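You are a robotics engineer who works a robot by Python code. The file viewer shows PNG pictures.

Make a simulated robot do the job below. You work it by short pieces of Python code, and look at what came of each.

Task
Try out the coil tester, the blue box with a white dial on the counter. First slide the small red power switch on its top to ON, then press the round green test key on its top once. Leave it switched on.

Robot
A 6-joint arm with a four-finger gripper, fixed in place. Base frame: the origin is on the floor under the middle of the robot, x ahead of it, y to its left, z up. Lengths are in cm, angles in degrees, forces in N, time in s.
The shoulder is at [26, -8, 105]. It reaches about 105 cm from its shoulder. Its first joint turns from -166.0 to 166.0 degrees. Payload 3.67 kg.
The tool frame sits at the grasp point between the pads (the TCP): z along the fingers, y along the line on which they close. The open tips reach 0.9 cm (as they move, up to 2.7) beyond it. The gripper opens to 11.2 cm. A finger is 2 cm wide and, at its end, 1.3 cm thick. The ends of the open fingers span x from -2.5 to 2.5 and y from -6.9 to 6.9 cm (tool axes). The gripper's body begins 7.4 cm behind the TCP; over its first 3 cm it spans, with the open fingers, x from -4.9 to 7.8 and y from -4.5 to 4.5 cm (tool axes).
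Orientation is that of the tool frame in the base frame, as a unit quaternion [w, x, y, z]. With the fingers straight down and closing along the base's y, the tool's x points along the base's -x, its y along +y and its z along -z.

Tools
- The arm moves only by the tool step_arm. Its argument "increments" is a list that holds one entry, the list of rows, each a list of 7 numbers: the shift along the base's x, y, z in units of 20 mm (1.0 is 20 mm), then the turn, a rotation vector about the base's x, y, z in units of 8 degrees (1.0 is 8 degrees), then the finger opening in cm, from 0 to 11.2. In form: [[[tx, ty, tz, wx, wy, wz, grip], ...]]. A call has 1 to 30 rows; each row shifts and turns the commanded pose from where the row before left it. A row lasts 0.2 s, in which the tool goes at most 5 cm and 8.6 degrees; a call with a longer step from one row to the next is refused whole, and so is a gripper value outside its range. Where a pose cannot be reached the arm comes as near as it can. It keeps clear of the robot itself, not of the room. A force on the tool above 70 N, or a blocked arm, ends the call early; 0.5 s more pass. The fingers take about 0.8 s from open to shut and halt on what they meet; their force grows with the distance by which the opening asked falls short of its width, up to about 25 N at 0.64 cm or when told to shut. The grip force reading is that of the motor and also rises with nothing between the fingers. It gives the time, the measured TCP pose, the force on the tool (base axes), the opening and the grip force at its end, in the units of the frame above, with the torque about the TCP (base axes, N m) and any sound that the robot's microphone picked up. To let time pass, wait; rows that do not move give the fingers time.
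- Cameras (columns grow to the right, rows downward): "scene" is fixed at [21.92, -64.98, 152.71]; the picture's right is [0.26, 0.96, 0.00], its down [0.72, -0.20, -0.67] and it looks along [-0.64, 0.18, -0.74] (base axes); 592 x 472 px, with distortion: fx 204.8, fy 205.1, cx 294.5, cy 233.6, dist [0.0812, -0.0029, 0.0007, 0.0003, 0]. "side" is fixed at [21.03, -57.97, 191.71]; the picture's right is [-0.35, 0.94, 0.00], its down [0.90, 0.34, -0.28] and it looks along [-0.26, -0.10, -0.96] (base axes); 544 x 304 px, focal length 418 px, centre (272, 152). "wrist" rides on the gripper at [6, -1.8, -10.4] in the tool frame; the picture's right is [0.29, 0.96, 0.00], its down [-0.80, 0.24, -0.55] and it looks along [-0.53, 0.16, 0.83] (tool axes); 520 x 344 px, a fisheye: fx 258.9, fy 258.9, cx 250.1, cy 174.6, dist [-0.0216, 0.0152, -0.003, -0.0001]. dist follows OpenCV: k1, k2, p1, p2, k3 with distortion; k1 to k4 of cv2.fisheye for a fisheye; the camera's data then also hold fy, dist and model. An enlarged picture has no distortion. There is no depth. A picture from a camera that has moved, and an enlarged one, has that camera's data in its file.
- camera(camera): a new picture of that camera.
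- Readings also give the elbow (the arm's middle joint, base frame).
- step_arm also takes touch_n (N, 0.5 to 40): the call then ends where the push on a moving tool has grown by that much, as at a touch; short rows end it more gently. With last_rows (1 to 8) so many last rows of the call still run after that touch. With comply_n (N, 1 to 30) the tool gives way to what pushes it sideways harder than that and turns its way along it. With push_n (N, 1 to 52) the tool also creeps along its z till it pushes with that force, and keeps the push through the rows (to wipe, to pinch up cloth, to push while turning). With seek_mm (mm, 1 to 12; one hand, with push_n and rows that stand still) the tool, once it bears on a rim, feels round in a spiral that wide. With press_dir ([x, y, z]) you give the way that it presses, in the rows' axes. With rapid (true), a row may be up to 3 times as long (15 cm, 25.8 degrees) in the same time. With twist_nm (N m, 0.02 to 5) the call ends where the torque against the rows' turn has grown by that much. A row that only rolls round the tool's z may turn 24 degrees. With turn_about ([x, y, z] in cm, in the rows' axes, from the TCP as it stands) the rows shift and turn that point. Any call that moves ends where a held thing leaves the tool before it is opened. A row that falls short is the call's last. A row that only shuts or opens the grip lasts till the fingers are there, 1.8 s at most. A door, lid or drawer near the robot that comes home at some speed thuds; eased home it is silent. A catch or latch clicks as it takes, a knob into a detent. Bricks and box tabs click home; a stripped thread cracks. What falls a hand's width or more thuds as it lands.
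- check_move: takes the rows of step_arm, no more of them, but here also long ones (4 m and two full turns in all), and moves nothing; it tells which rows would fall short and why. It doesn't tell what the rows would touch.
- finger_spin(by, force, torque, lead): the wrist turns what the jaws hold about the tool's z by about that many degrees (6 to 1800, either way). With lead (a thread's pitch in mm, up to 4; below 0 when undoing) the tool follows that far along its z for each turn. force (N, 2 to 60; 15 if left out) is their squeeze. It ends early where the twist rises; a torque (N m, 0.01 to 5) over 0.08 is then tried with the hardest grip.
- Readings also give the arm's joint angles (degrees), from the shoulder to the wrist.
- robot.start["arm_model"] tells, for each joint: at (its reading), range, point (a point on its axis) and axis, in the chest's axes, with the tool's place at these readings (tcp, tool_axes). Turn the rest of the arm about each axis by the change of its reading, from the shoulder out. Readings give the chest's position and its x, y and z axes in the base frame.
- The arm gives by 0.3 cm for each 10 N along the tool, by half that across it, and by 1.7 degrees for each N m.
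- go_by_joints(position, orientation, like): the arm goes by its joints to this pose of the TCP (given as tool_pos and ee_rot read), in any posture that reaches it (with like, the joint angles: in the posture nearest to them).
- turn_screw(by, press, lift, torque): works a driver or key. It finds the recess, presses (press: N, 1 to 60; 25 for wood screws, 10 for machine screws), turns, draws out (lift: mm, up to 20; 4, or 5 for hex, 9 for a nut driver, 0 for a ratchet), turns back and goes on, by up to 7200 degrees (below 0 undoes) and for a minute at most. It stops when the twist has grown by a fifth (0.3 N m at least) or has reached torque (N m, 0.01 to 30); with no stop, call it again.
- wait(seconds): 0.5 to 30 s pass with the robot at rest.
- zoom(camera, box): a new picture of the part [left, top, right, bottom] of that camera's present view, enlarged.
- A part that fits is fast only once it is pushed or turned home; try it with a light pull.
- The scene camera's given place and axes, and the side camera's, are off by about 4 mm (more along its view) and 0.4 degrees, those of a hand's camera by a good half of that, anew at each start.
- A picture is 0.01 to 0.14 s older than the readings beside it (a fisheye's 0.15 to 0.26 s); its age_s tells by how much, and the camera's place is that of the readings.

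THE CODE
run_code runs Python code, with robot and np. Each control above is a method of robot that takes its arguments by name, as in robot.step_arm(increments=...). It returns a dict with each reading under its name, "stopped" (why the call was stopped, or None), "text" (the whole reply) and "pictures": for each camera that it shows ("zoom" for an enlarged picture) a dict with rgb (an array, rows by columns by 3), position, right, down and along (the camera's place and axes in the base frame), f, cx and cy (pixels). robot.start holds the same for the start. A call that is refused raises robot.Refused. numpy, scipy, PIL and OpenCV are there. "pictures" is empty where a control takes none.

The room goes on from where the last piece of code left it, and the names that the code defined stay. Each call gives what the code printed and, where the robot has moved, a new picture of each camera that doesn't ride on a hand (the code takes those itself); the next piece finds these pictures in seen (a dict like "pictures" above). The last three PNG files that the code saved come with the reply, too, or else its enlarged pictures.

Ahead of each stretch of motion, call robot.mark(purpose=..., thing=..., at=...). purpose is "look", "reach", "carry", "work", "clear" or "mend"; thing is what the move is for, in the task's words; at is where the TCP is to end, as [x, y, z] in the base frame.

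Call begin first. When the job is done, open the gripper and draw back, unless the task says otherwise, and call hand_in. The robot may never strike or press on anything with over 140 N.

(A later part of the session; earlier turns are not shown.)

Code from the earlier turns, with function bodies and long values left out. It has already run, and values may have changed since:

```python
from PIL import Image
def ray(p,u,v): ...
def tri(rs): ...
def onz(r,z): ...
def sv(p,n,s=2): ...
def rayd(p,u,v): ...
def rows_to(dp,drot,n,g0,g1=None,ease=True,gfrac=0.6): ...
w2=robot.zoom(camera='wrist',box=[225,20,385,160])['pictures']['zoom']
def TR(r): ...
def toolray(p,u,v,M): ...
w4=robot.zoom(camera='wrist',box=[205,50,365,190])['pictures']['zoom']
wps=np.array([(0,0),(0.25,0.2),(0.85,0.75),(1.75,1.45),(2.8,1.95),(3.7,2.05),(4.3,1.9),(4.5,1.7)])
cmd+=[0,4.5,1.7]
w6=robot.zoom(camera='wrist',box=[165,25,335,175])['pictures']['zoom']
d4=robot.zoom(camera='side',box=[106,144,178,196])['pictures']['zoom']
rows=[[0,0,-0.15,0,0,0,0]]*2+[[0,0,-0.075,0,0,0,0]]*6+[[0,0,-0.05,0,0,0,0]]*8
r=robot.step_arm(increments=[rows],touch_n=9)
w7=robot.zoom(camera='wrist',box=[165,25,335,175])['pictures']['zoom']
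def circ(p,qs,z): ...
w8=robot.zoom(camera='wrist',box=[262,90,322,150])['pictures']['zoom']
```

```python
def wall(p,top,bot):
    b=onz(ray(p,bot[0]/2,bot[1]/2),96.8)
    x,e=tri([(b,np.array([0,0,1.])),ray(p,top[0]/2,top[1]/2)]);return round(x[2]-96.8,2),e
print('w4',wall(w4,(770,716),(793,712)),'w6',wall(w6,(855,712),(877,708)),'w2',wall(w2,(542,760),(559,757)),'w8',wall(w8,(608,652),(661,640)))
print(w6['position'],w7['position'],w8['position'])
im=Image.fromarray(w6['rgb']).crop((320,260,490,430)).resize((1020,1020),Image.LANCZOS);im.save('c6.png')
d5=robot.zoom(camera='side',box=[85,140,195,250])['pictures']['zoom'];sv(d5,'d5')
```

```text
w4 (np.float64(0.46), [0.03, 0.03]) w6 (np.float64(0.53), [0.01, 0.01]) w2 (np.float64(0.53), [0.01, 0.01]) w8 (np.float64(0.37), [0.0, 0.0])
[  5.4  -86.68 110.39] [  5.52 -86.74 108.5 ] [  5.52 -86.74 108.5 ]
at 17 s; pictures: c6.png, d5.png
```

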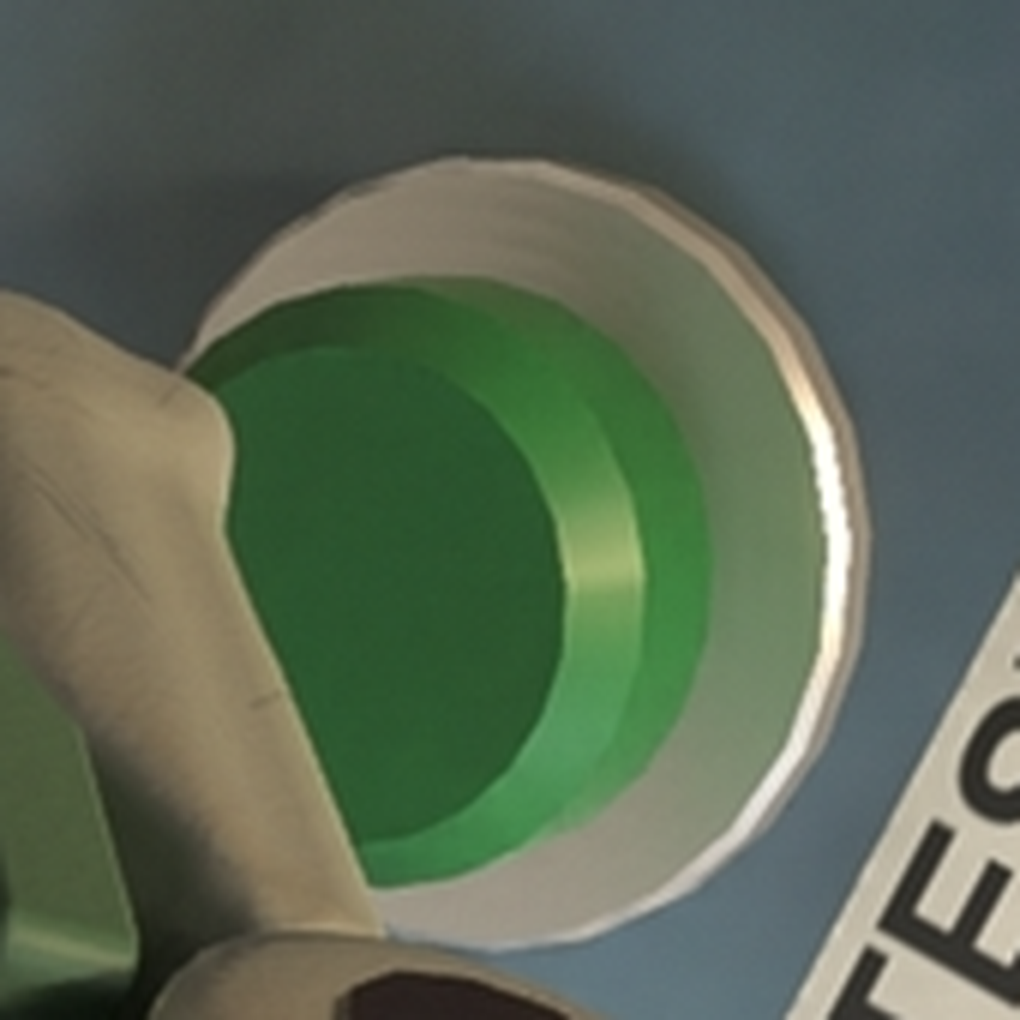

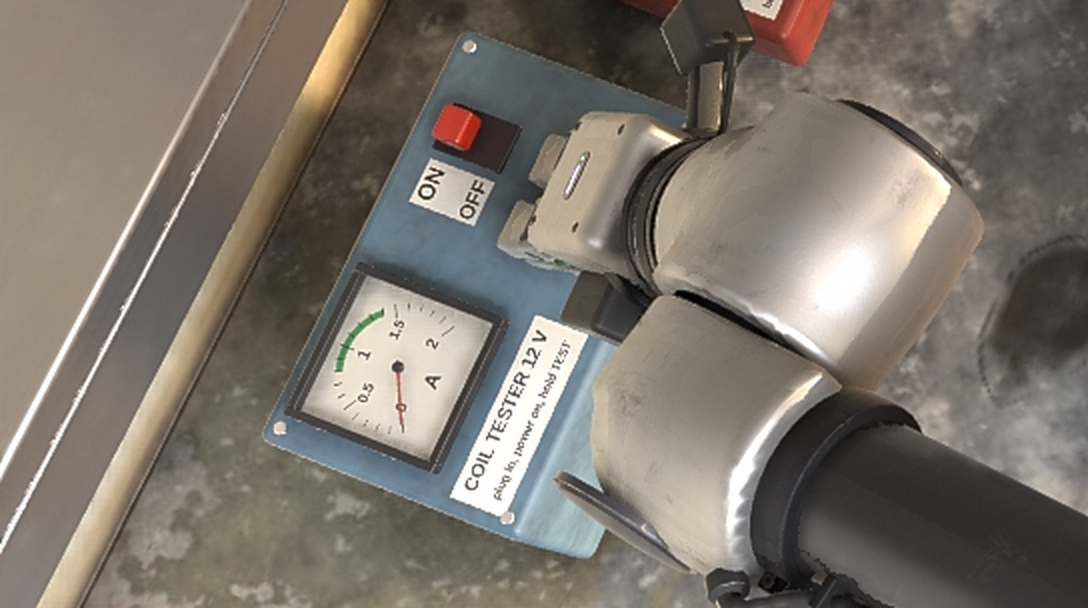

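```python
wps=np.array([(0,0),(0,0.6),(0.1,1.9),(0.8,3.8),(2.4,6.0),(4.6,8.2),(7.0,10.2),(9.2,11.8),(10.8,12.9),(11.7,13.5),(12,13.7)])
gs=[0,0,0,1.5,3.5,5.5,7.5,9.5,11.2,11.2]
rows=[[0,float(a/2),float(b/2),0,0,0,g] for (a,b),g in zip(np.diff(wps,axis=0),gs)]
robot.mark(purpose='clear',thing='green test key',at=[11.5,-80.1,113.0])
r=robot.step_arm(increments=[rows]);print(r['text'])
d6=robot.zoom(camera='side',box=[85,140,195,250])['pictures']['zoom'];sv(d6,'d6')
sv(robot.camera(camera='wrist')['pictures']['wrist'],'w9')
```

```text
time: 18.8
tool_pos: [11.39, -80.02, 112.76]
ee_rot: [0.0, 0.001, 0.94, -0.342]
wrist_force: [0.1, 0.9, 0.5]
moment: [0.03, -0.04, 0.02]
gripper_width: 11.2
finger_force: 0.0
joint angles: [97.8, 25.5, 0.0, 85.0, 9.9, 30.2, -104.5]
elbow: [22.79, -29.84, 141.48]
joints allow a turn about the tool's z of: [270.0, -60.0]
chest position: [26.12, -0.17, 104.93]
chest axes: [[1.0, 0.0, -0.0009], [0.0, 1.0, 0.0019], [0.0009, -0.0019, 1.0]]
at 19 s; pictures: scene, side, d6.png, w9.png
```

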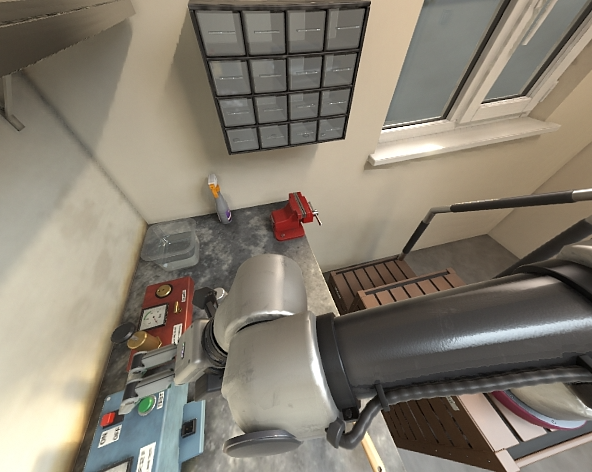

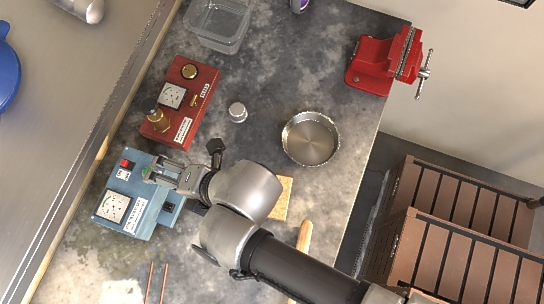

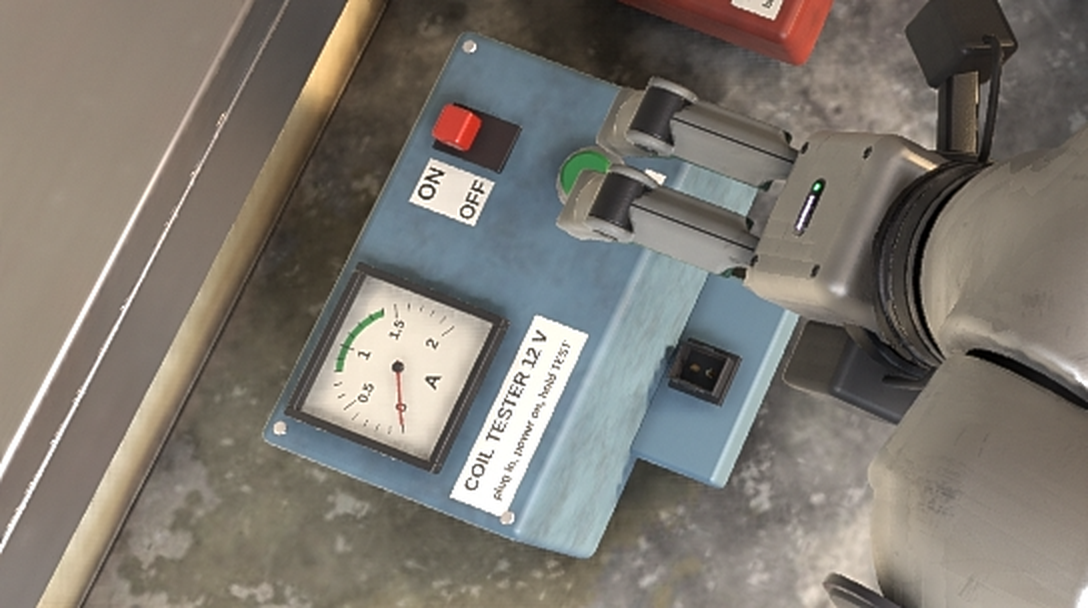

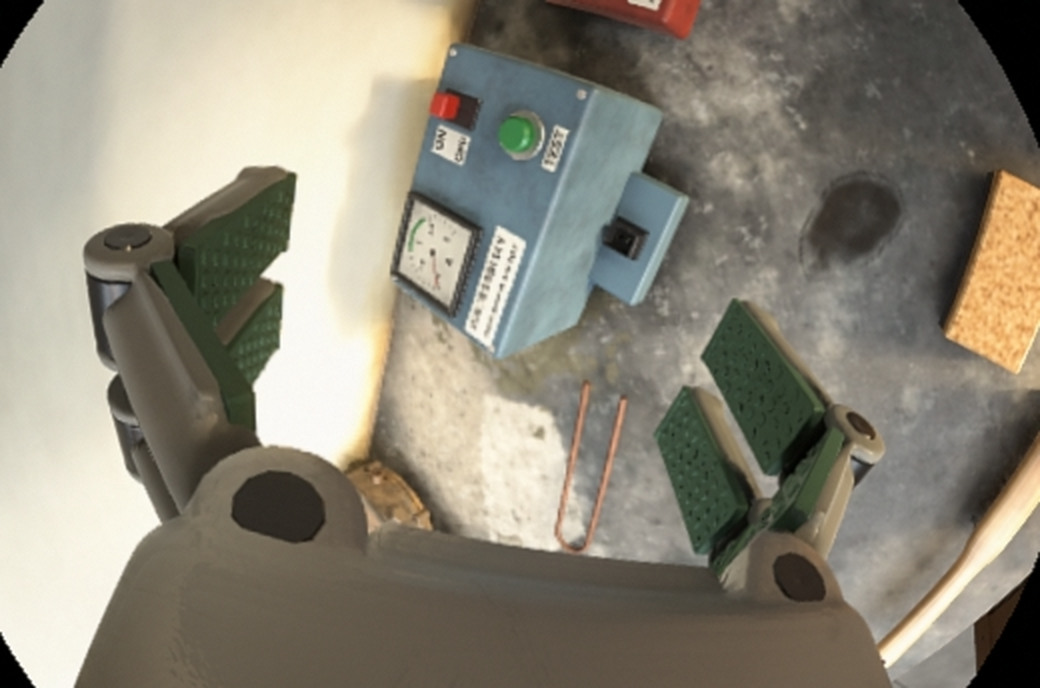

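Request:
hand_in()

```text
Handed in.
```

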